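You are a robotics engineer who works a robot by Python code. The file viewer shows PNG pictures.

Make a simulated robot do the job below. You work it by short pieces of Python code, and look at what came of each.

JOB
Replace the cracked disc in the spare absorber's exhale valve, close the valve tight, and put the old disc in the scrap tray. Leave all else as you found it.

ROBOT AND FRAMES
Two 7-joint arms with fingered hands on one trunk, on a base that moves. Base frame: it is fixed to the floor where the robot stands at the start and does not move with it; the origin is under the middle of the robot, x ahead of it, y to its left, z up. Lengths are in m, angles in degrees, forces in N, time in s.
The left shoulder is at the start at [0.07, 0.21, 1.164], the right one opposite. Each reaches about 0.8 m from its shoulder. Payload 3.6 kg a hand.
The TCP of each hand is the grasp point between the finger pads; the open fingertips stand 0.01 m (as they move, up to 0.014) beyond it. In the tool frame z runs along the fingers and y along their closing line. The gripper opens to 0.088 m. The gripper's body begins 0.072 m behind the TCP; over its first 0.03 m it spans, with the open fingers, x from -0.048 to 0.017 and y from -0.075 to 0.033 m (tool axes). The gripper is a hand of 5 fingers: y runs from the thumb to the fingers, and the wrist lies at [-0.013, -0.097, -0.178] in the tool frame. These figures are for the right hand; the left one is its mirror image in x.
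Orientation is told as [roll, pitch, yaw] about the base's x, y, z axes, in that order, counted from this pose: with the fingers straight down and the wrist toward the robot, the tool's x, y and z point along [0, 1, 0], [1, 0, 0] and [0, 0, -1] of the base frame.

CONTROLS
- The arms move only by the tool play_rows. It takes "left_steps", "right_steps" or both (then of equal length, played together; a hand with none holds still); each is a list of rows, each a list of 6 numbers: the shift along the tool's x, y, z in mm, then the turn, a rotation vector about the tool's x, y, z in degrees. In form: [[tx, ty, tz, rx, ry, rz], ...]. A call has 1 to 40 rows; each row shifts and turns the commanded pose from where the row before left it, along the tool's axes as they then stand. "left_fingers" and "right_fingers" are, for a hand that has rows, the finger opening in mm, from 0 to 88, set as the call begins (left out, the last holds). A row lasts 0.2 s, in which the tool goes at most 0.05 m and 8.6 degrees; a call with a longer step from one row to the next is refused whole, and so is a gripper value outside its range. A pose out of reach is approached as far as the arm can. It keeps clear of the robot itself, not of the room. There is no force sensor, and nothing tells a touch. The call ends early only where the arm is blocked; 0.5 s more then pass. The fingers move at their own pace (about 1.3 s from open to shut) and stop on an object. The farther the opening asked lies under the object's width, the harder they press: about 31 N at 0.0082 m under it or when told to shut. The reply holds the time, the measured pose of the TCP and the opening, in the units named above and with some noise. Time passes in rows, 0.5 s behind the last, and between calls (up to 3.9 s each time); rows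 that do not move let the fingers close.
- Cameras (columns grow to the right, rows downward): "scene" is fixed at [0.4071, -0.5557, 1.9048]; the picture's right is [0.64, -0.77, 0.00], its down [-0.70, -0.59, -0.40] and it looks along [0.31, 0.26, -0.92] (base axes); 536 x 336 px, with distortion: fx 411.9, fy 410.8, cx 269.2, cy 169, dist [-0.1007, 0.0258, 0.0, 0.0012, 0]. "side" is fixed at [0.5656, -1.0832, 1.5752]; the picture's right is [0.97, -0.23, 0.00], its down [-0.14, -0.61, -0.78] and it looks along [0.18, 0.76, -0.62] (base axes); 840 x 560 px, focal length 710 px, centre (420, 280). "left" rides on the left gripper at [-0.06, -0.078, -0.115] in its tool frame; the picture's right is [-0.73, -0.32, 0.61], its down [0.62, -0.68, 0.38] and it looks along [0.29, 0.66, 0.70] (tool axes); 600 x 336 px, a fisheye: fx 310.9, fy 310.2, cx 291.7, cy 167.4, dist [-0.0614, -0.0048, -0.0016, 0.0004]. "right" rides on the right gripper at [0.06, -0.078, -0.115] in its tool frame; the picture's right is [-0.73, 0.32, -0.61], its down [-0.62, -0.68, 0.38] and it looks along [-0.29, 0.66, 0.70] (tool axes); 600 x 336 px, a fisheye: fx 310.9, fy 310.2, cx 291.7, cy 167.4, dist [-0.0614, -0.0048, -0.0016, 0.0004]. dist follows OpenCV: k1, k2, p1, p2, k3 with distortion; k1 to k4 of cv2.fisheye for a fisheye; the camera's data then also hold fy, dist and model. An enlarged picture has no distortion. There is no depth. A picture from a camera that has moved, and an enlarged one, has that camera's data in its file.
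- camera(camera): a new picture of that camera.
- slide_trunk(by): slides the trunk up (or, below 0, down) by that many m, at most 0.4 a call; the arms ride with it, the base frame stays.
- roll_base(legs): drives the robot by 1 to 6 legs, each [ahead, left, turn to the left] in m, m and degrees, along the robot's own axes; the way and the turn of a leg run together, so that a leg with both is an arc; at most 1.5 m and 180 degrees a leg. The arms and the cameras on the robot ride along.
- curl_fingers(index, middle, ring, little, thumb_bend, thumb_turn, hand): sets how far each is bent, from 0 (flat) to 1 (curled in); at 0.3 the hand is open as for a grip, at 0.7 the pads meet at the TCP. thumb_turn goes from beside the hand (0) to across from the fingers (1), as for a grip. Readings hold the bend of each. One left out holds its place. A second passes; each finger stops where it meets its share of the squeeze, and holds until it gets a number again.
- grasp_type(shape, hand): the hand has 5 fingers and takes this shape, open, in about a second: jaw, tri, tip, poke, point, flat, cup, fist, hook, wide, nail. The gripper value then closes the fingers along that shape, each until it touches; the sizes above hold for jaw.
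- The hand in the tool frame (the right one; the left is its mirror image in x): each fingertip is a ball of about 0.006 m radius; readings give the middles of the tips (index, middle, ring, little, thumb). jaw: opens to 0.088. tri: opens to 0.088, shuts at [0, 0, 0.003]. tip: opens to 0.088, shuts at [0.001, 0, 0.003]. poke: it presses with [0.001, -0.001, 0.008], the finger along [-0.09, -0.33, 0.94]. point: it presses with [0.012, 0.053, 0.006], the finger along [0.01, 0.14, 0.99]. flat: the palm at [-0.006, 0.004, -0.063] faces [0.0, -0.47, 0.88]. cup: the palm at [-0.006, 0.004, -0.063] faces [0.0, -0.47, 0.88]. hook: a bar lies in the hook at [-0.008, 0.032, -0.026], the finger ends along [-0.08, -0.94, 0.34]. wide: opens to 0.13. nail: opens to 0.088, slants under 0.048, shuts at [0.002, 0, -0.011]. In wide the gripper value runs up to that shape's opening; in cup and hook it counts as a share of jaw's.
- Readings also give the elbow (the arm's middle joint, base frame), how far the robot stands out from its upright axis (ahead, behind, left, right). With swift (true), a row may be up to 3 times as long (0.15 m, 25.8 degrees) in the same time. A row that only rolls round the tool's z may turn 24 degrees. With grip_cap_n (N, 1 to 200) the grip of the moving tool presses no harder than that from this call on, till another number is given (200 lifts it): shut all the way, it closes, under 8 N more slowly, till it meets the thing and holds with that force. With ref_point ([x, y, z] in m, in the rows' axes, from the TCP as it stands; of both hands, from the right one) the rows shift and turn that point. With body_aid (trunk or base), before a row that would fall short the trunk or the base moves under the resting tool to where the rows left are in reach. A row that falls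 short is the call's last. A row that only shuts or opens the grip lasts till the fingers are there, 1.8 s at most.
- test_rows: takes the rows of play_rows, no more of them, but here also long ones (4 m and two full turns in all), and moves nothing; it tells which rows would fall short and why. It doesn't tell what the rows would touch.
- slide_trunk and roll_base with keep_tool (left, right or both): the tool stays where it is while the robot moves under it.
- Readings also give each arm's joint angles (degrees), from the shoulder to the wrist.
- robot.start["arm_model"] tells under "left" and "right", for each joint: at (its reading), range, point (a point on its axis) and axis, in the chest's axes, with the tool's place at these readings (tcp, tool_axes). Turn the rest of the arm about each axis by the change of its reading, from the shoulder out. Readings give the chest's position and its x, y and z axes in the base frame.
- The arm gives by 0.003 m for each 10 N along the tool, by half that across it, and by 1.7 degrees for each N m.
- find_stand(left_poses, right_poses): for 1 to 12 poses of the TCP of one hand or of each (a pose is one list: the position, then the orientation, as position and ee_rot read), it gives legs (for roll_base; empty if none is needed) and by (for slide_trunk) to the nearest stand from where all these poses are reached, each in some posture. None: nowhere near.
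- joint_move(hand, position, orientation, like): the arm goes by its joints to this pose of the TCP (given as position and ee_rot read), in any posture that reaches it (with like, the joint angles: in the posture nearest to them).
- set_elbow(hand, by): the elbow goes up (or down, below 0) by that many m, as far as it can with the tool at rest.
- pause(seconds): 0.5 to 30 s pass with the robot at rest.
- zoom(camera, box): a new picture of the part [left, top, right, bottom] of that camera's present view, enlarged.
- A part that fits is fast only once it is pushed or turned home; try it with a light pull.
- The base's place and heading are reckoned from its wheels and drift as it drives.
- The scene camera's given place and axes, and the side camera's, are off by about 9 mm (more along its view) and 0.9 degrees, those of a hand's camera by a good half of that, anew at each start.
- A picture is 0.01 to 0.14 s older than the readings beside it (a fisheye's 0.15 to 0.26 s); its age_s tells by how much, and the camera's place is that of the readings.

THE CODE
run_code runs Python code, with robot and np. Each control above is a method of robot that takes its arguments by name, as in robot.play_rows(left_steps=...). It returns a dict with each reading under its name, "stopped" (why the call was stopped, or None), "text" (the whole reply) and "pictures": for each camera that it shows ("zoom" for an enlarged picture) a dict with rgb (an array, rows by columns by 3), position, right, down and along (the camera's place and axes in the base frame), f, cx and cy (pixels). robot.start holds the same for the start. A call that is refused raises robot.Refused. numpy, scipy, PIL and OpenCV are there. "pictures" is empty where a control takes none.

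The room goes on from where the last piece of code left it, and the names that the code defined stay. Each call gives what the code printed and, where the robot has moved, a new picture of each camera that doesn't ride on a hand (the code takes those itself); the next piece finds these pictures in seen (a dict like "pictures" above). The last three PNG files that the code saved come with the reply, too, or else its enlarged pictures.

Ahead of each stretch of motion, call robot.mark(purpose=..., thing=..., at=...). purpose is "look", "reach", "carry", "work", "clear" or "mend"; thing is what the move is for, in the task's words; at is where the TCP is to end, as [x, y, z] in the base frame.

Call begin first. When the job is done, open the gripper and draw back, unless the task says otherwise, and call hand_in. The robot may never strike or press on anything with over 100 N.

Request:
begin()

```text
The code runs in /workdir/runs/start0.
clock: 0.0
left_position: [0.5202, 0.0954, 1.1276]
left_ee_rot: [0.1, 0.0, 0.0]
left_opening: 0.0876
left_shape: jaw
left_bend: [0.3, 0.3, 0.3, 0.3, 0.3, 0.97]
left_fingertips: [[-0.0045, 0.0489, 0.0026], [0.0093, 0.0507, 0.0031], [0.0234, 0.0497, 0.0002], [0.036, 0.0478, -0.0157], [-0.0002, -0.0505, 0.0013]]
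left_joint angles: [117.4, 37.7, -96.6, 109.7, 78.5, -80.9, 73.3]
left_elbow: [0.3081, 0.3758, 1.2814]
right_position: [0.4257, -0.3773, 1.1967]
right_ee_rot: [0.2, 0.1, 0.0]
right_opening: 0.0873
right_shape: jaw
right_bend: [0.3, 0.3, 0.3, 0.3, 0.3, 0.97]
right_fingertips: [[0.0053, 0.0483, 0.0018], [-0.0088, 0.0504, 0.0027], [-0.023, 0.0503, 0.0002], [-0.0358, 0.0474, -0.0166], [0.0001, -0.0504, 0.0013]]
right_joint angles: [14.4, 111.8, 12.2, 113.3, -75.5, 71.6, -152.4]
right_elbow: [0.0685, -0.495, 1.2864]
trunk travel left (down, up): [-0.7, 0.24]
robot x, y, heading: [0.0012, -0.0006, -0.3]
stands out: [0.585, 0.267, 0.437, 0.569]
chest position: [0.003, -0.0009, 1.1643]
chest axes: [[1.0, 0.0, -0.0022], [0.0, 1.0, 0.0009], [0.0022, -0.0009, 1.0]]
at 0 s; pictures: scene, side
```

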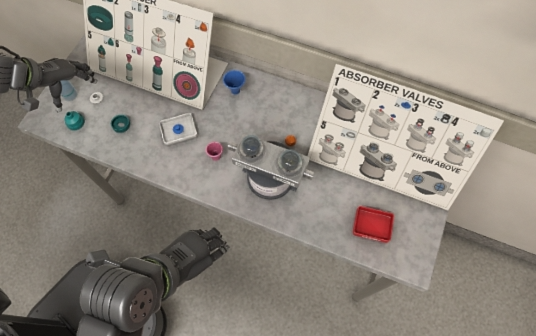

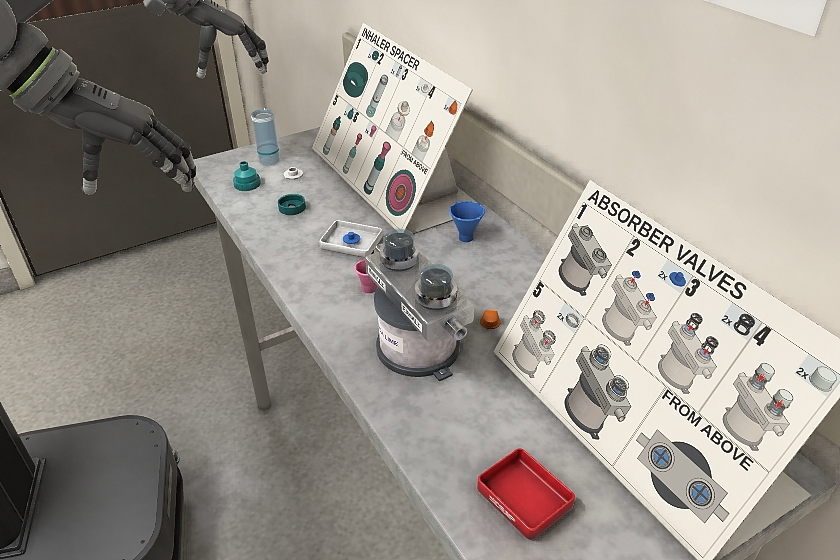

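```python
from PIL import Image
import cv2, json
def save(p,name):
    Image.fromarray(p['rgb']).save(name)
print(robot.start.keys())
r=robot.zoom(camera='side',box=[490,170,840,560]); save(r['pictures']['zoom'],'a.png')
print({k:v for k,v in r['pictures']['zoom'].items() if k!='rgb'}, r['pictures']['zoom']['rgb'].shape)
r=robot.zoom(camera='side',box=[340,210,500,390]); save(r['pictures']['zoom'],'b.png')
r=robot.zoom(camera='scene',box=[215,120,325,210]); save(r['pictures']['zoom'],'c.png')
print(r['text'])
```

```text
dict_keys(['stopped', 'text', 'clock', 'left_position', 'left_ee_rot', 'left_opening', 'left_shape', 'left_bend', 'left_fingertips', 'left_joint angles', 'left_elbow', 'right_position', 'right_ee_rot', 'right_opening', 'right_shape', 'right_bend', 'right_fingertips', 'right_joint angles', 'right_elbow', 'trunk travel left (down, up)', 'robot x, y, heading', 'stands out', 'chest position', 'chest axes', 'pictures', 'arm_model'])
{'position': array([ 0.5656, -1.0832,  1.5752]), 'right': array([ 0.9737, -0.2277,  0.    ]), 'down': array([-0.1417, -0.6061, -0.7827]), 'along': array([ 0.1782,  0.7621, -0.6224]), 'f': 1019.7, 'cx': 236.9, 'cy': 157.9, 'age_s': 0.037} (560, 840, 3)
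3.66 times; it has an f, cx and cy of its own
at 0 s; pictures: a.png, b.png, c.png
```

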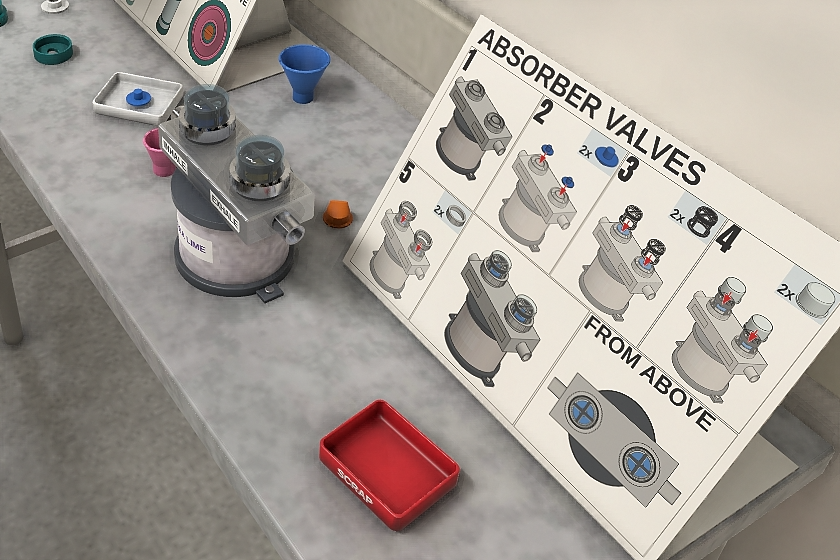

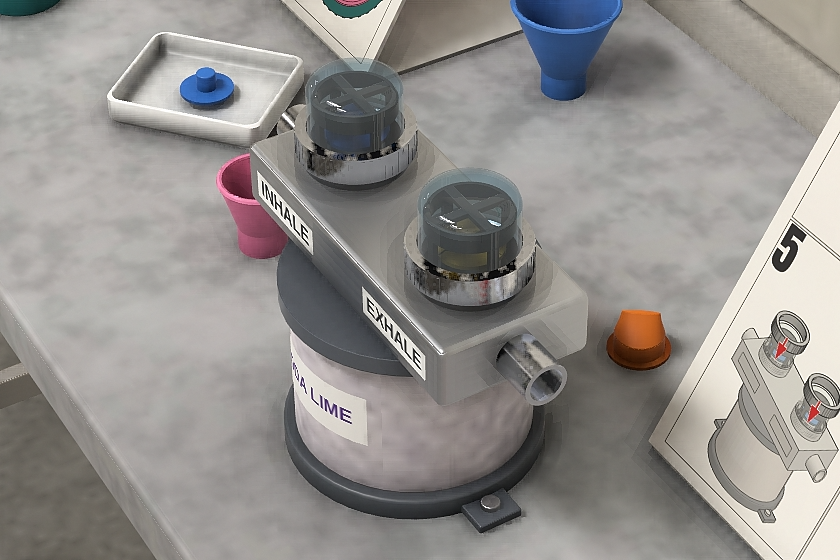

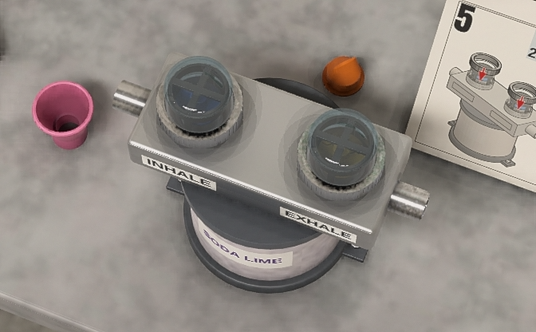

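```python
r=robot.zoom(camera='side',box=[560,200,700,320]); save(r['pictures']['zoom'],'a.png')
r=robot.zoom(camera='side',box=[660,275,840,460]); save(r['pictures']['zoom'],'b.png')
r=robot.zoom(camera='side',box=[495,290,655,440]); save(r['pictures']['zoom'],'c.png')
```

```text
at 0 s; pictures: a.png, b.png, c.png
```

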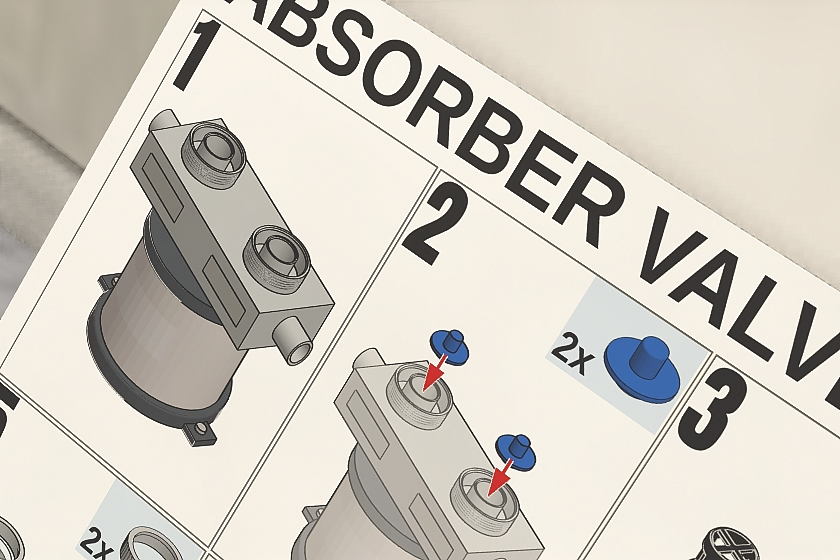

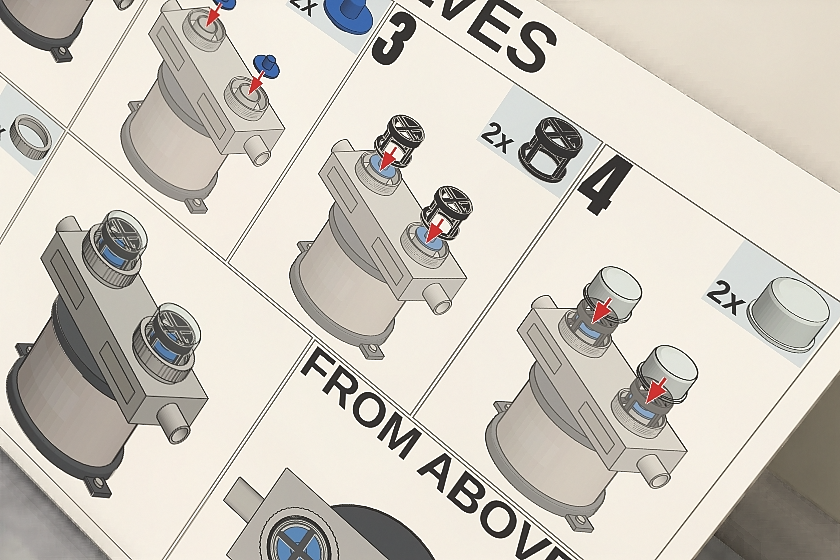

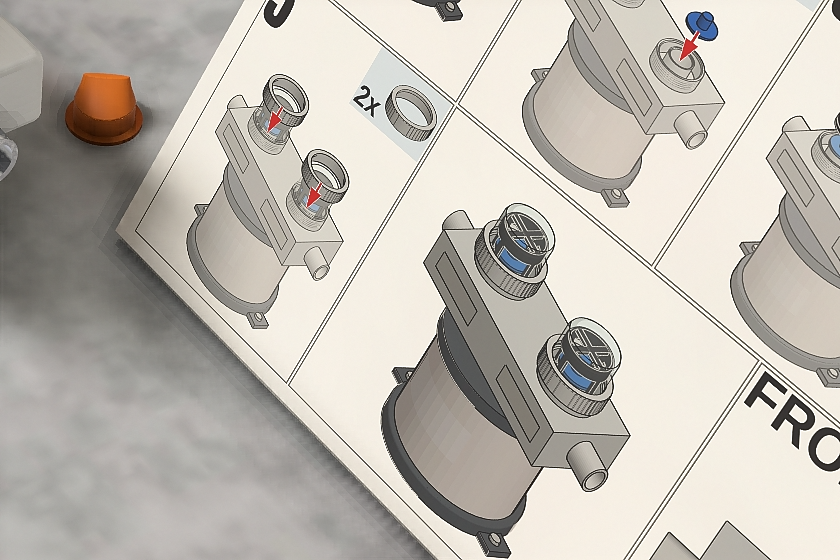

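```python
r=robot.zoom(camera='side',box=[370,240,510,333]); save(r['pictures']['zoom'],'a.png'); ZS1=r['pictures']['zoom']
r=robot.zoom(camera='side',box=[290,190,430,283]); save(r['pictures']['zoom'],'b.png'); ZS2=r['pictures']['zoom']
r=robot.zoom(camera='scene',box=[320,60,480,180]); save(r['pictures']['zoom'],'c.png')
print(json.dumps(robot.start['arm_model'],default=lambda o:o.tolist()))
```

```text
{"left": {"at": [117.44, 37.73, -96.62, 109.66, 78.5, -80.9, 73.29], "range": [[-66.0, 170.0], [-23.0, 147.0], [-147.0, 147.0], [2.0, 144.0], [-164.0, 164.0], [-81.0, 81.0], [-172.0, 172.0]], "point": [[0.0675, 0.1434, 0.0002], [0.0675, 0.2113, 0.0001], [0.132, 0.2676, 0.0337], [0.2998, 0.3762, 0.1175], [0.3548, 0.2972, 0.1336], [0.4185, 0.1099, 0.1427], [0.4518, 0.1099, 0.0989]], "axis": [[0.0, -1.0, 0.0009], [-0.4628, 0.0008, 0.8865], [-0.7012, -0.6122, -0.3655], [0.3971, 0.0904, -0.9133], [-0.3218, 0.9457, -0.0463], [-0.763, -0.2879, -0.5787], [-0.6044, 0.0006, 0.7967]], "slides": [false, false, false, false, false, false, false], "tcp": [0.516, 0.0972, -0.0348], "tool_axes": [[0.0, 1.0, -0.0008], [1.0, 0.0, 0.0033], [0.0033, -0.0008, -1.0]]}, "right": {"at": [14.36, 111.81, 12.23, 113.33, -75.5, 71.59, -152.37], "range": [[-66.0, 170.0], [-23.0, 147.0], [-147.0, 147.0], [2.0, 144.0], [-164.0, 164.0], [-81.0, 81.0], [-172.0, 172.0]], "point": [[0.0675, -0.1414, 0.0004], [0.0675, -0.2093, 0.0005], [0.0589, -0.2947, 0.0337], [0.0651, -0.4917, 0.1237], [0.1531, -0.4746, 0.1623], [0.3235, -0.3874, 0.2131], [0.3568, -0.3874, 0.1692]], "axis": [[0.0, -1.0, 0.0009], [-0.9682, -0.0002, -0.2501], [-0.0929, -0.9281, 0.3605], [-0.432, 0.3638, 0.8252], [0.8605, 0.4402, 0.2564], [-0.3696, 0.8858, -0.2805], [0.6045, -0.0001, -0.7966]], "slides": [false, false, false, false, false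, false, false], "tcp": [0.421, -0.3748, 0.0356], "tool_axes": [[-0.0002, 1.0, -0.0002], [1.0, 0.0002, 0.0033], [0.0033, -0.0002, -1.0]]}}
at 0 s; pictures: a.png, b.png, c.png
```

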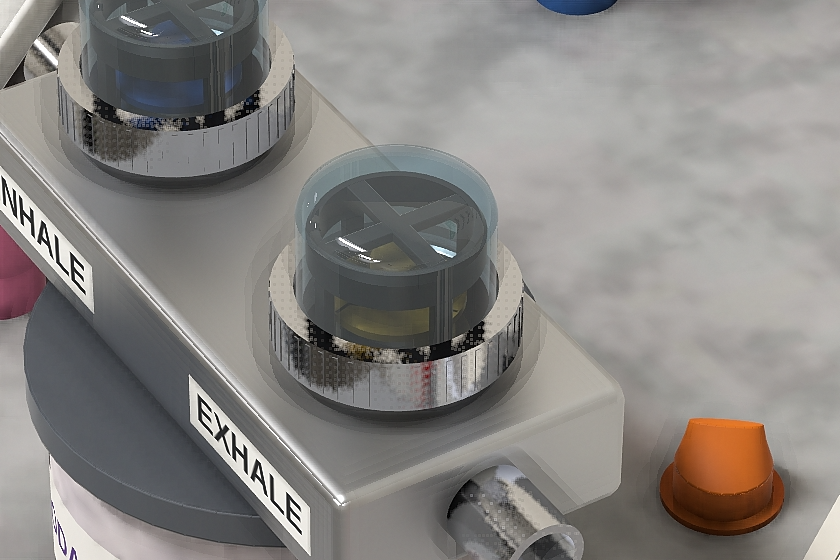

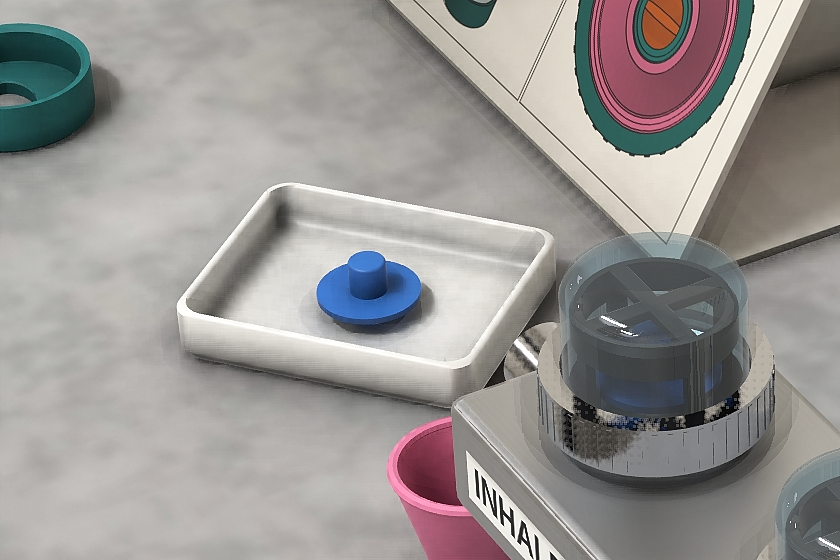

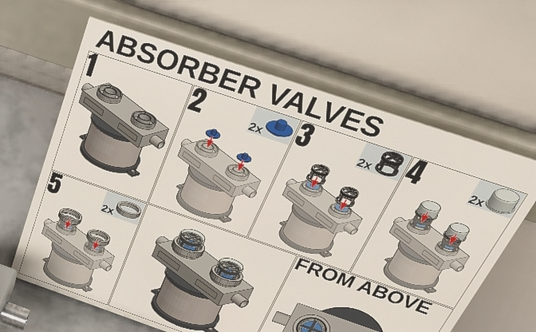

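```python
def Z(cam,box,name=None):
    r=robot.zoom(camera=cam,box=box); p=r['pictures']['zoom']
    if name: save(p,name)
    return p
def crop(p,box,s,name):
    im=Image.fromarray(p['rgb']).crop(box); im=im.resize((im.width*s,im.height*s),Image.BICUBIC); im.save(name)
p=Z('side',[700,300,840,393]); save(p,'a.png')
p=Z('side',[600,410,740,503]); save(p,'b.png')
ZC1=Z('scene',[235,125,325,181],'c.png')
print({k:v for k,v in ZC1.items() if k!='rgb'})
print({k:v for k,v in ZS1.items() if k!='rgb'})
print({k:v for k,v in robot.start['pictures']['scene'].items() if k!='rgb'})
```

```text
{'position': array([ 0.4071, -0.5557,  1.9048]), 'right': array([ 0.6429, -0.7659,  0.    ]), 'down': array([-0.701 , -0.5884, -0.4029]), 'along': array([ 0.3086,  0.259 , -0.9152]), 'f': 2431.1, 'cx': 203.8, 'cy': 260.7, 'age_s': 0.043}
{'position': array([ 0.5656, -1.0832,  1.5752]), 'right': array([ 0.9737, -0.2277,  0.    ]), 'down': array([-0.1417, -0.6061, -0.7827]), 'along': array([ 0.1782,  0.7621, -0.6224]), 'f': 4261.1, 'cx': 300.0, 'cy': 241.0, 'age_s': 0.037}
{'position': array([ 0.4071, -0.5557,  1.9048]), 'right': array([ 0.6429, -0.7659,  0.    ]), 'down': array([-0.701 , -0.5884, -0.4029]), 'along': array([ 0.3086,  0.259 , -0.9152]), 'f': 411.9, 'cx': 269.2, 'cy': 169.0, 'fy': 410.8, 'dist': array([-0.1007,  0.0258,  0.    ,  0.0012,  0.    ]), 'model': 'radial', 'age_s': 0.043}
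at 0 s; pictures: a.png, b.png, c.png
```

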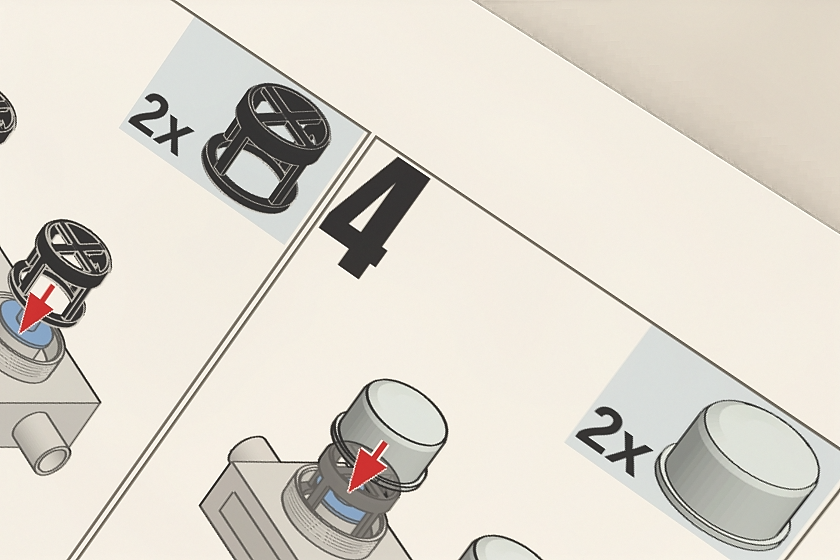

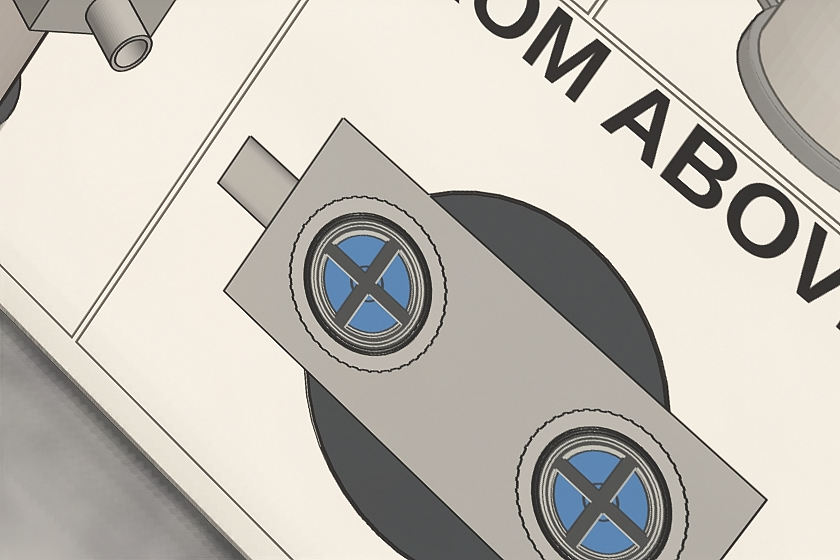

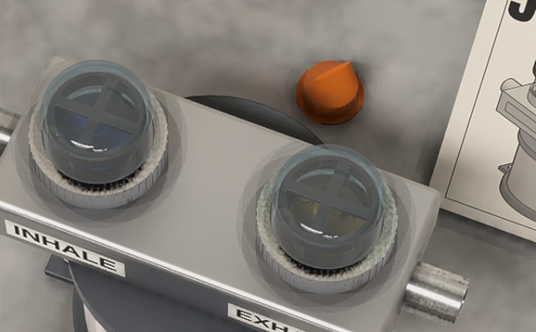

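```python
from scipy.spatial.transform import Rotation as Rot
from scipy.optimize import least_squares
np.set_printoptions(precision=4,suppress=True)
def ray(p,u,v):
    f=p['f']; fy=p.get('fy',f)
    x,y=(u-p['cx'])/f,(v-p['cy'])/fy
    if 'dist' in p and p['dist'] is not None:
        K=np.array([[f,0,p['cx']],[0,fy,p['cy']],[0,0,1.]])
        pt=np.array([[[u,v]]],float)
        if p.get('model')=='radial': x,y=cv2.undistortPoints(pt,K,np.array(p['dist'],float))[0,0]
        else: x,y=cv2.fisheye.undistortPoints(pt,K,np.array(p['dist'],float))[0,0]
    d=x*np.array(p['right'])+y*np.array(p['down'])+np.array(p['along'])
    return np.array(p['position']),d/np.linalg.norm(d)
def proj(p,X):
    X=np.atleast_2d(X)-np.array(p['position'])
    c=np.stack([X@np.array(p['right']),X@np.array(p['down']),X@np.array(p['along'])],1)
    f=p['f']; fy=p.get('fy',f)
    if 'dist' in p and p['dist'] is not None:
        K=np.array([[f,0,p['cx']],[0,fy,p['cy']],[0,0,1.]])
        if p.get('model')=='radial': return cv2.projectPoints(c,np.zeros(3),np.zeros(3),K,np.array(p['dist'],float))[0][:,0]
        return cv2.fisheye.projectPoints(c[None],np.zeros(3),np.zeros(3),K,np.array(p['dist'],float))[0][0]
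    return np.stack([p['cx']+f*c[:,0]/c[:,2],p['cy']+fy*c[:,1]/c[:,2]],1)
def tri(*obs):
    A=np.zeros((3,3));b=np.zeros(3);rs=[]
    for p,u,v in obs:
        o,d=ray(p,u,v);M=np.eye(3)-np.outer(d,d);A+=M;b+=M@o;rs.append((o,M))
    X=np.linalg.solve(A,b)
    return X,[round(float(np.linalg.norm(M@(X-o)))*1000,1) for o,M in rs]
def onz(p,u,v,z):
    o,d=ray(p,u,v); return o+d*(z-o[2])/d[2]
S0=robot.start['pictures']['side']; C0=robot.start['pictures']['scene']
print('cage top ex',tri((ZS1,397,220),(ZC1,330,196)))
print('cage top in',tri((ZS2,657,302),(ZC1,97,111)))
print('orange tip',tri((ZS1,763,424),(ZC1,349,61)))
ZC2=Z('scene',[135,100,225,156],'a.png')
ZC3=Z('scene',[330,195,420,251],'b.png')
ZS3=Z('side',[455,445,595,538],'c.png')
```

```text
cage top ex (array([ 0.7785, -0.309 ,  0.949 ]), [9.0, 9.0])
cage top in (array([ 0.7468, -0.2029,  0.9444]), [8.7, 8.7])
orange tip (array([ 0.9085, -0.2265,  0.7894]), [9.2, 9.2])
at 0 s; pictures: a.png, b.png, c.png
```

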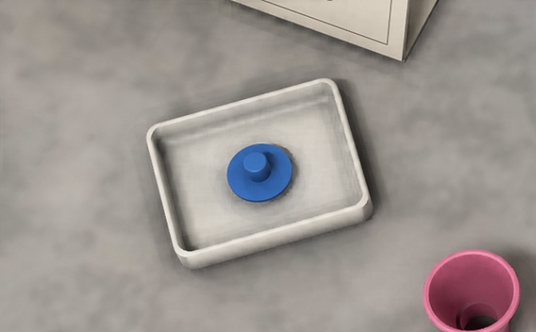

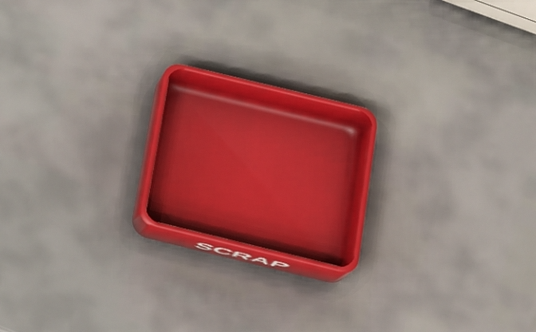

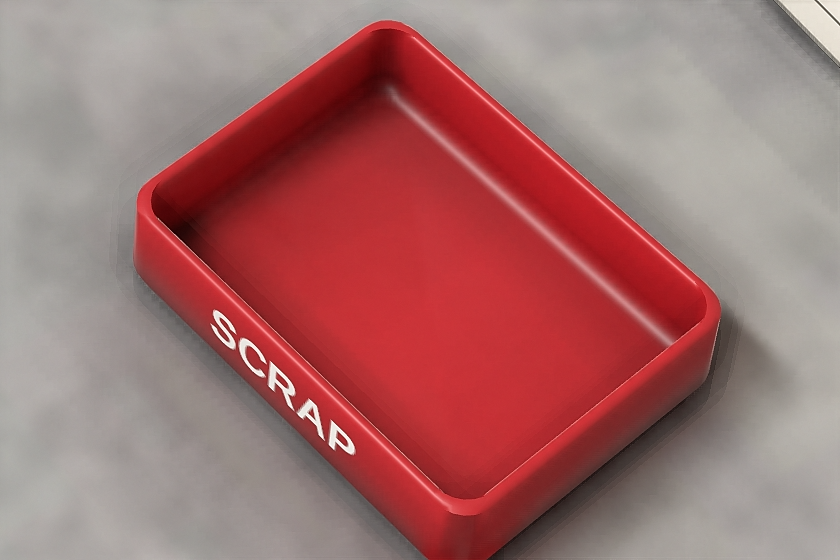

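```python
print('new disc knob top',tri((ZS2,367,260),(ZC2,256,162)))
print('scrap corners',tri((ZS3,385,24),(ZC3,173,68)),tri((ZS3,141,196),(ZC3,142,218)),tri((ZS3,464,508),(ZC3,350,272)),tri((ZS3,714,306),(ZC3,374,113)))
R0=robot.camera(camera='right')['pictures']['right']; L0=robot.camera(camera='left')['pictures']['left']
crop(R0,(0,0,600,336),2,'a.png'); crop(L0,(0,0,600,336),2,'b.png')
print({k:v for k,v in R0.items() if k!='rgb'})
p=Z('side',[60,0,290,200],'c.png')
```

```text
new disc knob top (array([0.7043, 0.0765, 0.7753]), [8.2, 8.2])
scrap corners (array([ 0.8462, -0.5142,  0.795 ]), [9.4, 9.4]) (array([ 0.7772, -0.5461,  0.7939]), [7.8, 7.8]) (array([ 0.8183, -0.6359,  0.7968]), [7.4, 7.4]) (array([ 0.8894, -0.6017,  0.7961]), [9.5, 9.5])
{'position': array([ 0.3481, -0.3186,  1.3115]), 'right': array([ 0.3248, -0.7267,  0.6053]), 'down': array([-0.6813, -0.6237, -0.3832]), 'along': array([ 0.656 , -0.2879, -0.6977]), 'f': 310.9, 'cx': 291.7, 'cy': 167.4, 'fy': 310.2, 'dist': array([-0.0614, -0.0048, -0.0016,  0.0004]), 'model': 'fisheye', 'age_s': 0.201}
at 0 s; pictures: a.png, b.png, c.png
```

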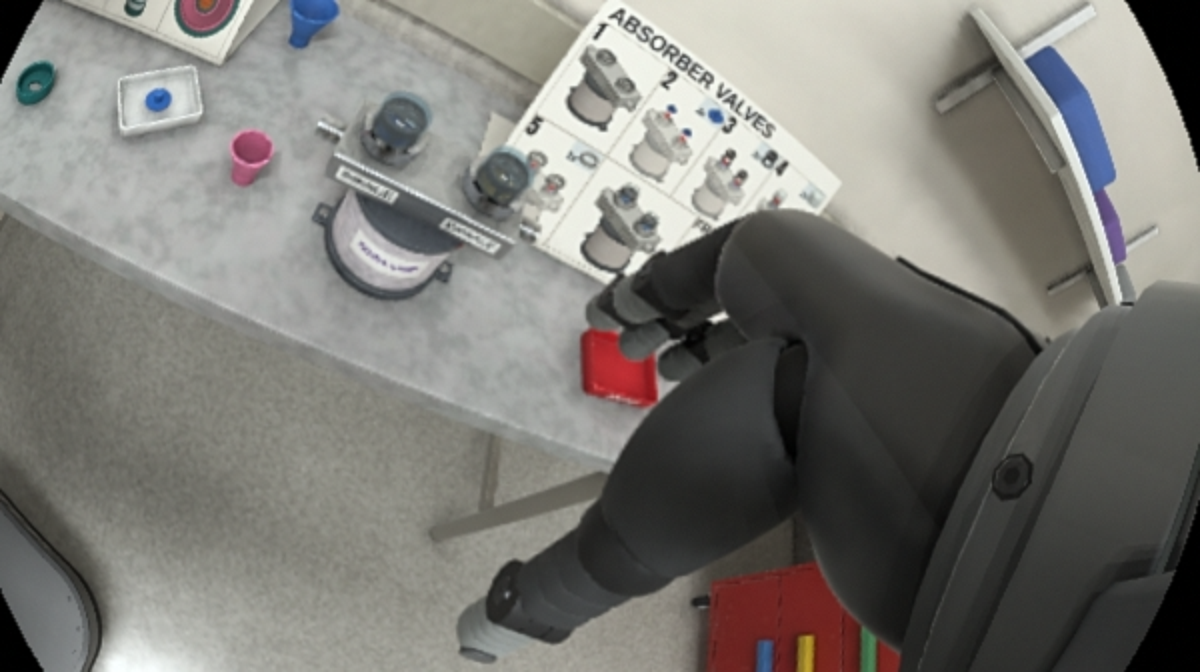

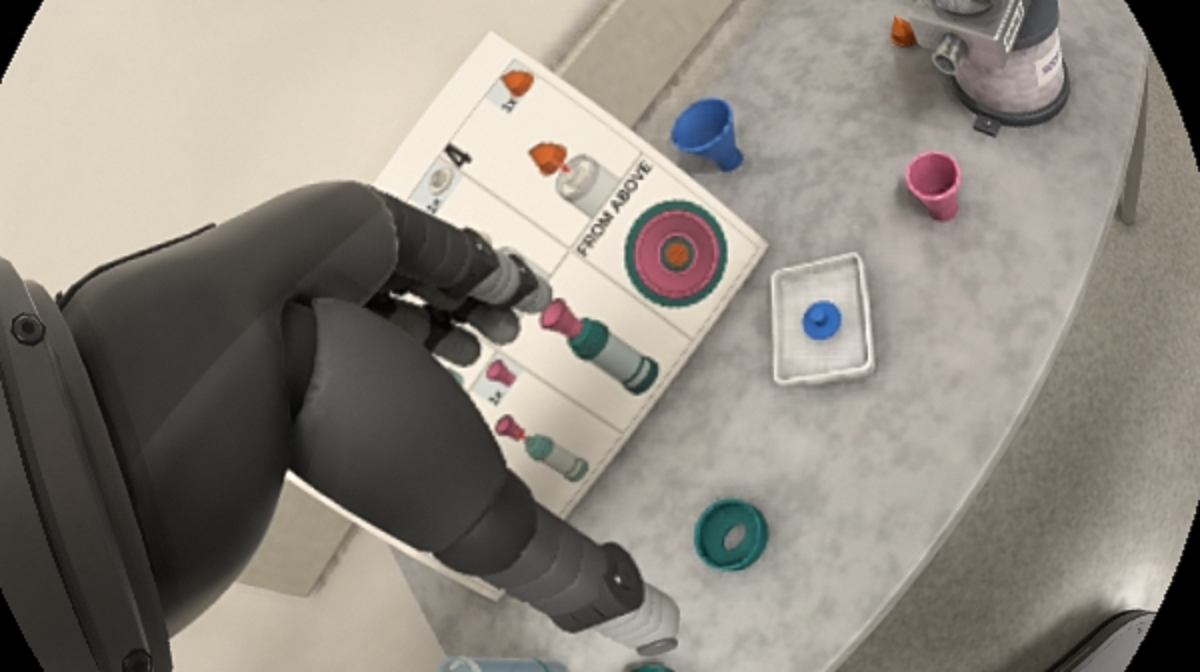

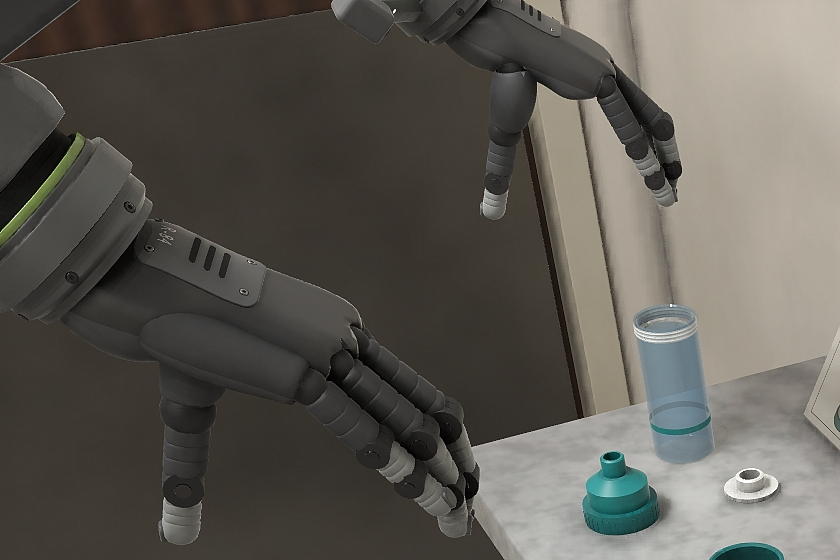

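```python
ZR1=Z('right',[150,35,290,155],'a.png')
ZR2=Z('right',[45,5,175,100],'b.png')
ZL1=Z('left',[370,0,540,200],'c.png')
for p in (ZR1,ZR2,ZL1): print({k:v for k,v in p.items() if k!='rgb'},p['rgb'].shape)
```

```text
{'position': array([ 0.3481, -0.3186,  1.3115]), 'right': array([ 0.3248, -0.7267,  0.6053]), 'down': array([-0.6813, -0.6237, -0.3832]), 'along': array([ 0.656 , -0.2879, -0.6977]), 'f': 1112.6, 'cx': 605.8, 'cy': 606.1, 'age_s': 0.201} (600, 600, 3)
{'position': array([ 0.3481, -0.3186,  1.3115]), 'right': array([ 0.3248, -0.7267,  0.6053]), 'down': array([-0.6813, -0.6237, -0.3832]), 'along': array([ 0.656 , -0.2879, -0.6977]), 'f': 623.2, 'cx': 853.1, 'cy': 654.6, 'age_s': 0.201} (600, 600, 3)
{'position': array([0.4429, 0.0358, 1.2423]), 'right': array([-0.3247, -0.7258, -0.6065]), 'down': array([-0.6813,  0.6243, -0.3822]), 'along': array([ 0.656 ,  0.2891, -0.6972]), 'f': 520.0, 'cx': -135.1, 'cy': 509.9, 'age_s': 0.199} (600, 600, 3)
at 0 s; pictures: a.png, b.png, c.png
```

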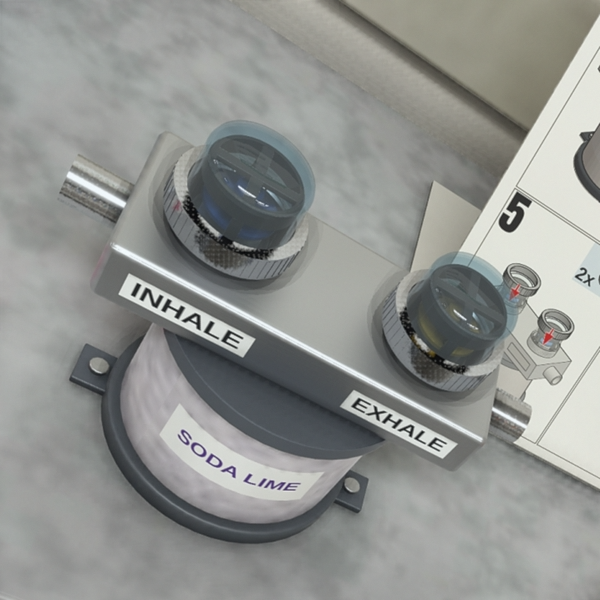

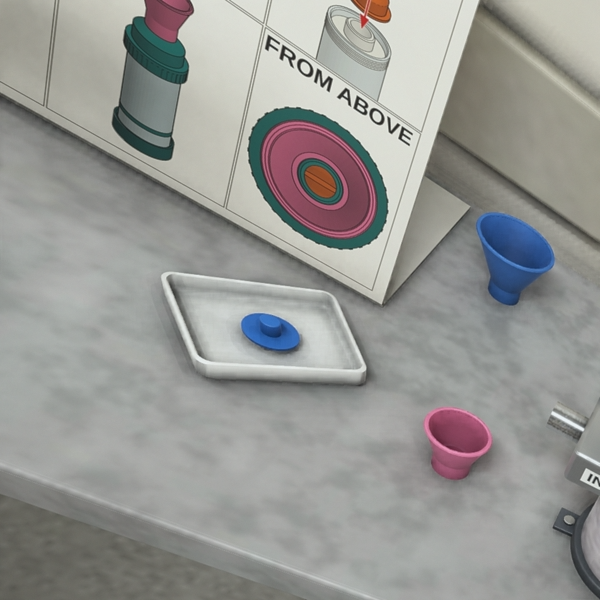

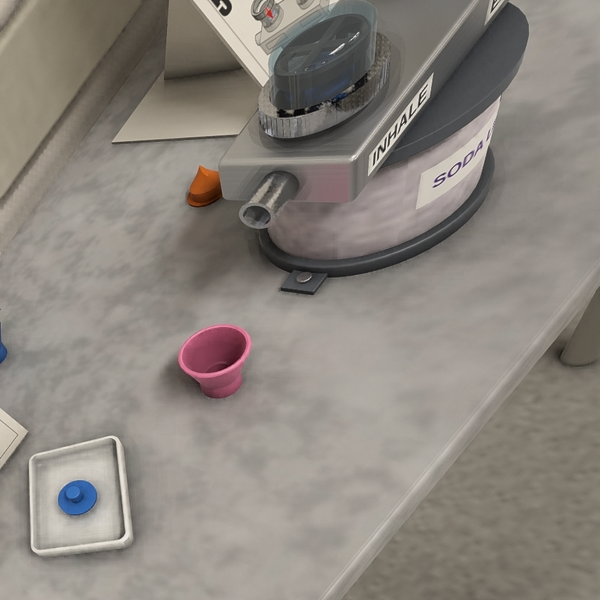

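```python
ZS4=Z('side',[370,310,510,403],'a.png')
ZS5=Z('side',[70,120,210,213],'b.png')
ZR3=Z('right',[270,130,370,230],'c.png')
```

```text
at 0 s; pictures: a.png, b.png, c.png
```

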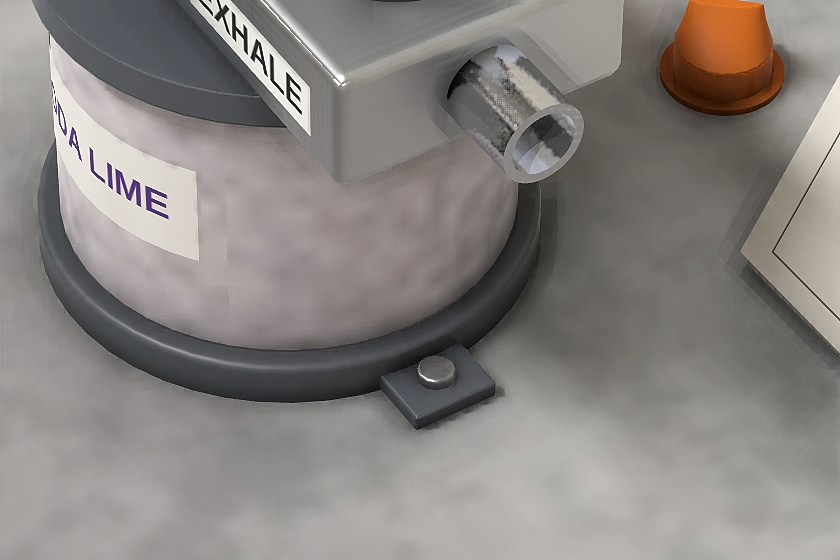

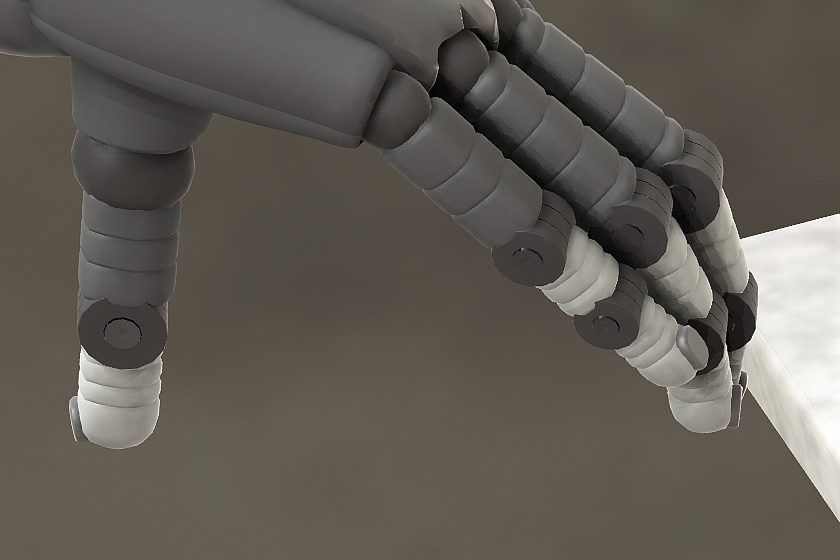

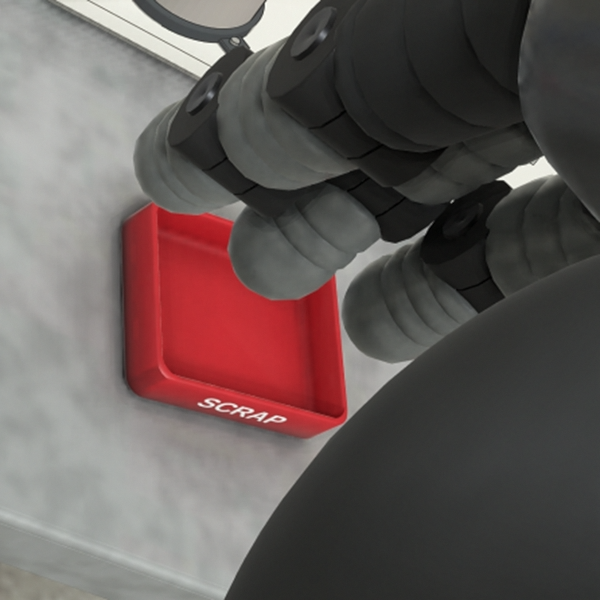

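```python
R_0=np.array([[0,1,0],[1,0,0],[0,0,-1.]]).T
def RT(rpy): return Rot.from_euler('xyz',rpy,degrees=True).as_matrix()@R_0
def corr(p,x):
    # x: 6 = shift (cam axes), rotvec (cam axes)
    C=np.stack([p['right'],p['down'],p['along']],1).astype(float)
    u,_,vt=np.linalg.svd(C);C=u@vt
    q=dict(p); q['position']=np.array(p['position'])+C@x[:3]
    C2=C@Rot.from_rotvec(x[3:]).as_matrix()
    q['right'],q['down'],q['along']=C2.T
    return q
for p in (ZS1,ZS2,ZS3,ZS4,ZS5,S0): p['cam']='side'
for p in (ZC1,ZC2,ZC3,C0): p['cam']='scene'
for p in (ZR1,ZR2,ZR3,R0): p['cam']='right'
for p in (ZL1,L0): p['cam']='left'
OBS={
'cageE':[(ZS1,397,220),(ZC1,330,196),(ZR1,471,296)],
'cageI':[(ZS2,657,302),(ZC1,97,111),(ZR1,261,165),(ZL1,321,46)],
'knob':[(ZS2,367,260),(ZC2,256,162),(ZR2,271,322),(ZL1,73,493)],
'boltR':[(ZS4,436,369),(ZR1,352,485)],
'boltL':[(ZR1,99,366),(ZL1,304,277),(ZR2,569,520)],
'card1':[(ZC2,403,60),(ZR2,383,304),(ZL1,27,431)],
'pink':[(ZC2,471,296),(ZR2,458,432),(ZL1,215,350)],
'E_TL':[(ZS1,190,375),(ZR1,353,391),(ZC1,229,303)],
'E_TR':[(ZS1,309,509),(ZR1,457,444),(ZS4,309,89)],
'E_BR':[(ZR1,443,459),(ZS4,310,136)],
'I_TL':[(ZS2,467,451),(ZR1,130,274),(ZC1,5,221),(ZL1,369,153)],
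'I_TR':[(ZR1,255,337),(ZC1,125,264),(ZS1,92,265),(ZL1,433,73)],
'I_BR':[(ZR1,243,357),(ZC1,125,278),(ZS1,93,313),(ZL1,430,97)],
'scrapFL':[(ZS3,143,196),(ZC3,142,218),(ZR3,162,373)],
'scrapFR':[(ZS3,464,506),(ZC3,350,271),(ZR3,344,420)],
'scrapBL':[(ZS3,385,24),(ZC3,173,68)],
'scrapBR':[(ZS3,714,306),(ZC3,374,113)],
'tray1':[(ZS2,183,306),(ZC2,150,130),(ZR2,165,274),(ZL1,37,555)],
'tray3':[(ZS2,548,233),(ZC2,331,81),(ZR2,331,294),(ZL1,31,457)],
}
for k,o in OBS.items(): print(k,tri(*o))
```

```text
cageE (array([ 0.7725, -0.3237,  0.9637]), [8.5, 14.4, 8.7])
cageI (array([ 0.7362, -0.2289,  0.9724]), [11.1, 18.0, 5.6, 7.2])
knob (array([0.6949, 0.034 , 0.8109]), [8.5, 22.3, 9.5, 8.7])
boltR (array([ 0.7719, -0.3541,  0.7972]), [0.9, 0.9])
boltL (array([ 0.726 , -0.2169,  0.803 ]), [3.2, 6.4, 3.2])
card1 (array([0.7897, 0.0254, 0.8063]), [18.9, 14.3, 6.4])
pink (array([ 0.6973, -0.1144,  0.8532]), [15.8, 13.8, 3.7])
E_TL (array([ 0.724 , -0.3102,  0.9136]), [7.3, 9.7, 14.9])
E_TR (array([ 0.7341, -0.3736,  0.9173]), [0.8, 1.7, 0.8])
E_BR (array([ 0.7345, -0.374 ,  0.9032]), [1.1, 1.1])
I_TL (array([ 0.688 , -0.2165,  0.9243]), [10.4, 8.2, 18.1, 7.8])
I_TR (array([ 0.7053, -0.2692,  0.9245]), [7.2, 17.2, 10.0, 7.0])
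I_BR (array([ 0.705 , -0.2695,  0.9095]), [7.5, 17.6, 9.9, 6.9])
scrapFL (array([ 0.77  , -0.5562,  0.8135]), [6.7, 13.7, 8.1])
scrapFR (array([ 0.8111, -0.6427,  0.8151]), [6.9, 12.1, 6.4])
scrapBL (array([ 0.8462, -0.5142,  0.795 ]), [9.4, 9.4])
scrapBR (array([ 0.8894, -0.6017,  0.7961]), [9.5, 9.5])
tray1 (array([0.6668, 0.0914, 0.7914]), [44.8, 33.9, 7.8, 13.2])
tray3 (array([0.7553, 0.0406, 0.8082]), [9.4, 21.9, 9.4, 8.7])
at 0 s; pictures: none, as the robot has not moved
```

```python
OBS['tray1']=[(ZS2,283,186),(ZC2,150,130),(ZR2,165,274),(ZL1,37,555)]
st=robot.start
def tips(r,h='right'):
    return np.array(r[h+'_position'])+np.array(r[h+'_fingertips'])@RT(r[h+'_ee_rot']).T
TR=tips(st); TL=tips(st,'left')
print(proj(ZS5,TR)); print(proj(ZR3,TR)); print(proj(R0,TR)*2); print(proj(L0,TL)*2); print(proj(C0,TL),proj(C0,TR))
ZC4=Z('scene',[10,60,100,116],'a.png'); ZC4['cam']='scene'; print(proj(ZC4,TL))
ZS6=Z('side',[160,10,300,103],'b.png'); ZS6['cam']='side'; print(proj(ZS6,TL))
ZR4=Z('right',[205,260,305,336],'c.png'); ZR4['cam']='right'; print(proj(ZR4,TR))
```

```text
[[696.4357 288.2699]
 [707.9445 330.4428]
 [702.7682 358.5136]
 [663.2746 312.0214]
 [108.5902 363.998 ]]
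[[ 218.9661  144.9001]
 [ 315.8726  222.0352]
 [ 425.8305  298.1872]
 [ 629.0551  338.1455]
 [-162.6782 1189.299 ]]
[[614.8054 307.986 ]
 [648.2432 334.6741]
 [685.543  360.7681]
 [751.9426 373.6773]
 [492.8629 634.8675]]
[[549.6138 311.6631]
 [516.3931 337.5496]
 [479.1005 364.8623]
 [414.8685 376.0098]
 [672.5018 637.6962]]
[[ 99.9993  91.3527]
 [ 96.9412  87.8609]
 [ 92.3841  84.268 ]
 [ 85.7808  77.9524]
 [ 65.3365 118.7376]] [[213.4874 243.5749]
 [220.2685 247.9155]
 [226.1087 252.8488]
 [229.6456 256.8769]
 [176.1832 288.9398]]
[[533.9581 192.0103]
 [516.1783 172.3012]
 [489.7401 151.8294]
 [451.1173 115.828 ]
 [336.4624 341.6045]]
[[603.349  317.0893]
 [607.3346 299.7109]
 [599.3921 271.2707]
 [582.0488 199.8586]
 [231.7646 338.3503]]
[[ 602.8231 -524.2636]
 [ 688.5556 -456.0227]
 [ 785.8346 -388.6516]
 [ 965.626  -353.3008]
 [ 265.1853  399.7085]]
at 0 s; pictures: a.png, b.png, c.png
```

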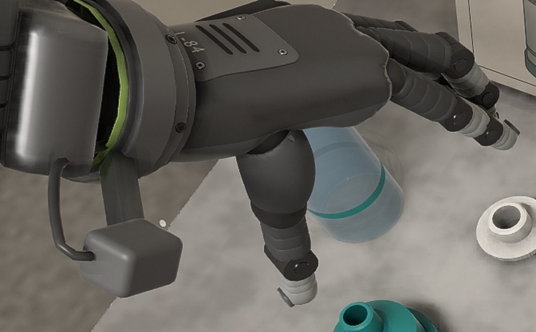

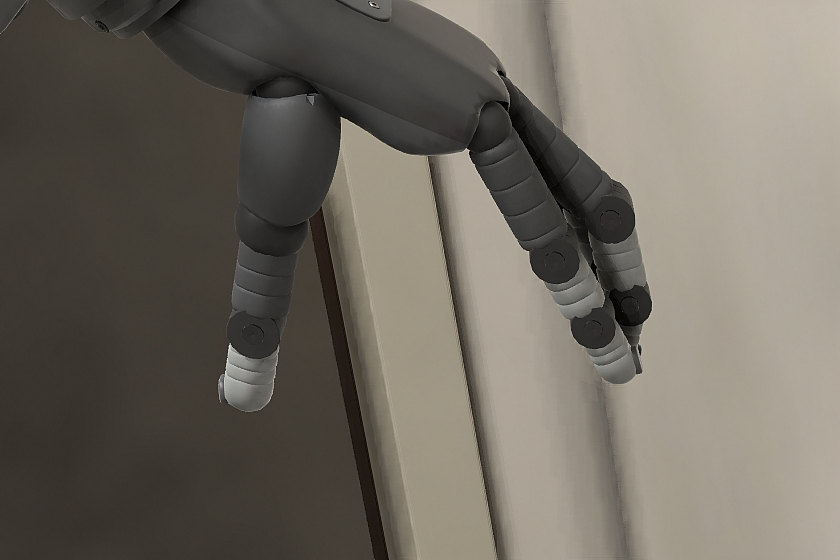

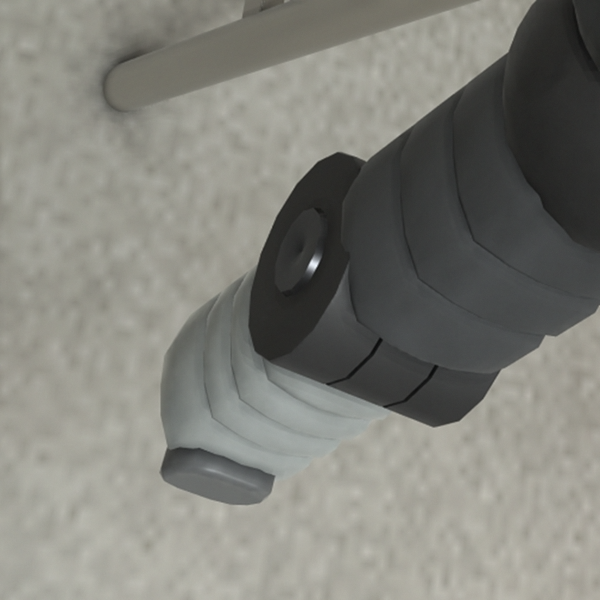

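```python
KNOWN=[(ZS5,121,411,TR[4],0.002),(ZS6,249,388,TL[4],0.002),(ZC4,301,290,TL[4],0.002),(ZC4,505,137,TL[0],0.002),(ZS6,617,367,TL[0],0.002),(ZS5,700,402,TR[2],0.002),
 (ZR3,182,166,TR[0],0.001),(ZR3,280,248,TR[1],0.001),(ZR3,398,307,TR[2],0.001),(ZR4,228,402,TR[4],0.0012)]
CAMS=['side','scene','right','left']
SIG={'side':[.006,.006,.010]+[.0095]*3,'scene':[.006,.006,.010]+[.0095]*3,'right':[.0035,.0035,.005]+[.0055]*3,'left':[.0035,.0035,.005]+[.0055]*3}
CAL={c:np.zeros(6) for c in CAMS}
def cp(p): return corr(p,CAL[p['cam']])
def BA(OBS,KNOWN,verbose=True,extra=None):
    names=list(OBS)
    X0=np.array([tri(*[(cp(p),u,v) for p,u,v in OBS[n]])[0] for n in names])
    # precompute normalized rays in cam axes
    def pre(p,u,v):
        q=corr(p,np.zeros(6)); o,d=ray(q,u,v); C=np.stack([q['right'],q['down'],q['along']],1)
        return (CAMS.index(p['cam']),o,C,C.T@d,p['f'],p.get('sig',0.0))
    ob=[(i,)+pre(*o) for i,n in enumerate(names) for o in OBS[n]]
    kn=[pre(p,u,v)+(X,s) for p,u,v,X,s in KNOWN]
    def res(x,det=False):
        cal=x[:24].reshape(4,6); X=x[24:].reshape(-1,3)
        Rs=[Rot.from_rotvec(c[3:]).as_matrix() for c in cal]
        out=[];d_=[]
        for i,ci,o,C,d,f,sg in ob:
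            w=X[i]-(o+C@cal[ci,:3]); e=np.cross(C@Rs[ci]@d,w)
            s=np.sqrt((1.5*np.linalg.norm(w)/f)**2+0.0004**2+sg**2)
            out.append(e/s); d_.append((names[i],CAMS[ci],round(np.linalg.norm(e)*1000,1)))
        for ci,o,C,d,f,sg,Xk,s in kn:
            w=Xk-(o+C@cal[ci,:3]); e=np.cross(C@Rs[ci]@d,w); out.append(e/s); d_.append(('known',CAMS[ci],round(np.linalg.norm(e)*1000,1)))
        for ci,c in enumerate(CAMS): out.append(cal[ci]/np.array(SIG[c]))
        if extra: out.append(extra(dict(zip(names,X))))
        if det: return d_
        return np.concatenate(out)
    x0=np.concatenate([np.concatenate([CAL[c] for c in CAMS]),X0.ravel()])
    s=least_squares(res,x0,loss='soft_l1',f_scale=2.0,x_scale=0.005)
    for i,c in enumerate(CAMS): CAL[c]=s.x[6*i:6*i+6]
    P=dict(zip(names,s.x[24:].reshape(-1,3)))
    cov=np.linalg.pinv(s.jac.T@s.jac); sd=np.sqrt(np.diag(cov))
    if verbose:
        print([d for d in res(s.x,True) if d[2]>1.2])
        for c in CAMS: print(c,CAL[c][:3]*1000,np.degrees(CAL[c][3:]))
        for i,n in enumerate(names): print(n,P[n],(sd[24+3*i:27+3*i]*1000).round(1))
    return P
def extra(P):
    return np.array([P['cageE'][2]-P['cageI'][2],P['boltR'][2]-P['boltL'][2],P['E_TR'][2]-P['I_TL'][2],P['scrapFL'][2]-P['tray3'][2]*0-P['scrapBR'][2]])/0.001
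P=BA(OBS,KNOWN,extra=extra)
```

```text
[('cageI', 'right', np.float64(1.9)), ('cageI', 'left', np.float64(1.6)), ('I_TL', 'left', np.float64(2.0)), ('scrapFR', 'scene', np.float64(1.4)), ('tray1', 'left', np.float64(2.9)), ('known', 'side', np.float64(2.0))]
side [  8.4006  -5.2035 -11.3912] [ 0.21   -0.3661 -0.1899]
scene [ 1.697   7.9478 12.4923] [-0.5437  0.3292 -0.2978]
right [ 3.5754 -0.9661 -2.438 ] [ 0.3231 -0.1143  0.3193]
left [0.815  1.7375 3.0022] [-0.0121  0.0397  0.3078]
cageE [ 0.767  -0.3311  0.974 ] [2.4 1.3 2.3]
cageI [ 0.7346 -0.2318  0.9738] [2.1 1.3 2.3]
knob [0.6902 0.0274 0.8188] [2.1 2.5 3.5]
boltR [ 0.7743 -0.3515  0.8044] [2.8 1.8 3.4]
boltL [ 0.7282 -0.2139  0.8045] [2.7 1.7 3.5]
card1 [0.7874 0.0203 0.8037] [2.9 2.7 4.4]
pink [ 0.6985 -0.1184  0.8449] [2.3 1.8 3.5]
E_TL [ 0.7193 -0.3179  0.9246] [2.2 1.3 2.5]
E_TR [ 0.7365 -0.3714  0.925 ] [2.4 1.4 2.5]
E_BR [ 0.7367 -0.3718  0.9103] [2.4 1.5 2.7]
I_TL [ 0.6862 -0.2193  0.9253] [1.9 1.3 2.4]
I_TR [ 0.704  -0.2719  0.9256] [2.1 1.3 2.5]
I_BR [ 0.7037 -0.2722  0.9105] [2.1 1.3 2.6]
scrapFL [ 0.7687 -0.5605  0.8198] [3.1 2.3 3.4]
scrapFR [ 0.8105 -0.6465  0.8201] [3.5 2.8 3.6]
scrapBL [ 0.8348 -0.5292  0.821 ] [3.5 2.4 3.8]
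scrapBR [ 0.8782 -0.6136  0.82  ] [3.9 2.7 3.6]
tray1 [0.6702 0.0857 0.812 ] [2.  2.9 3.7]
tray3 [0.7496 0.0335 0.8162] [2.4 2.6 3.6]
at 0 s; pictures: none, as the robot has not moved
```

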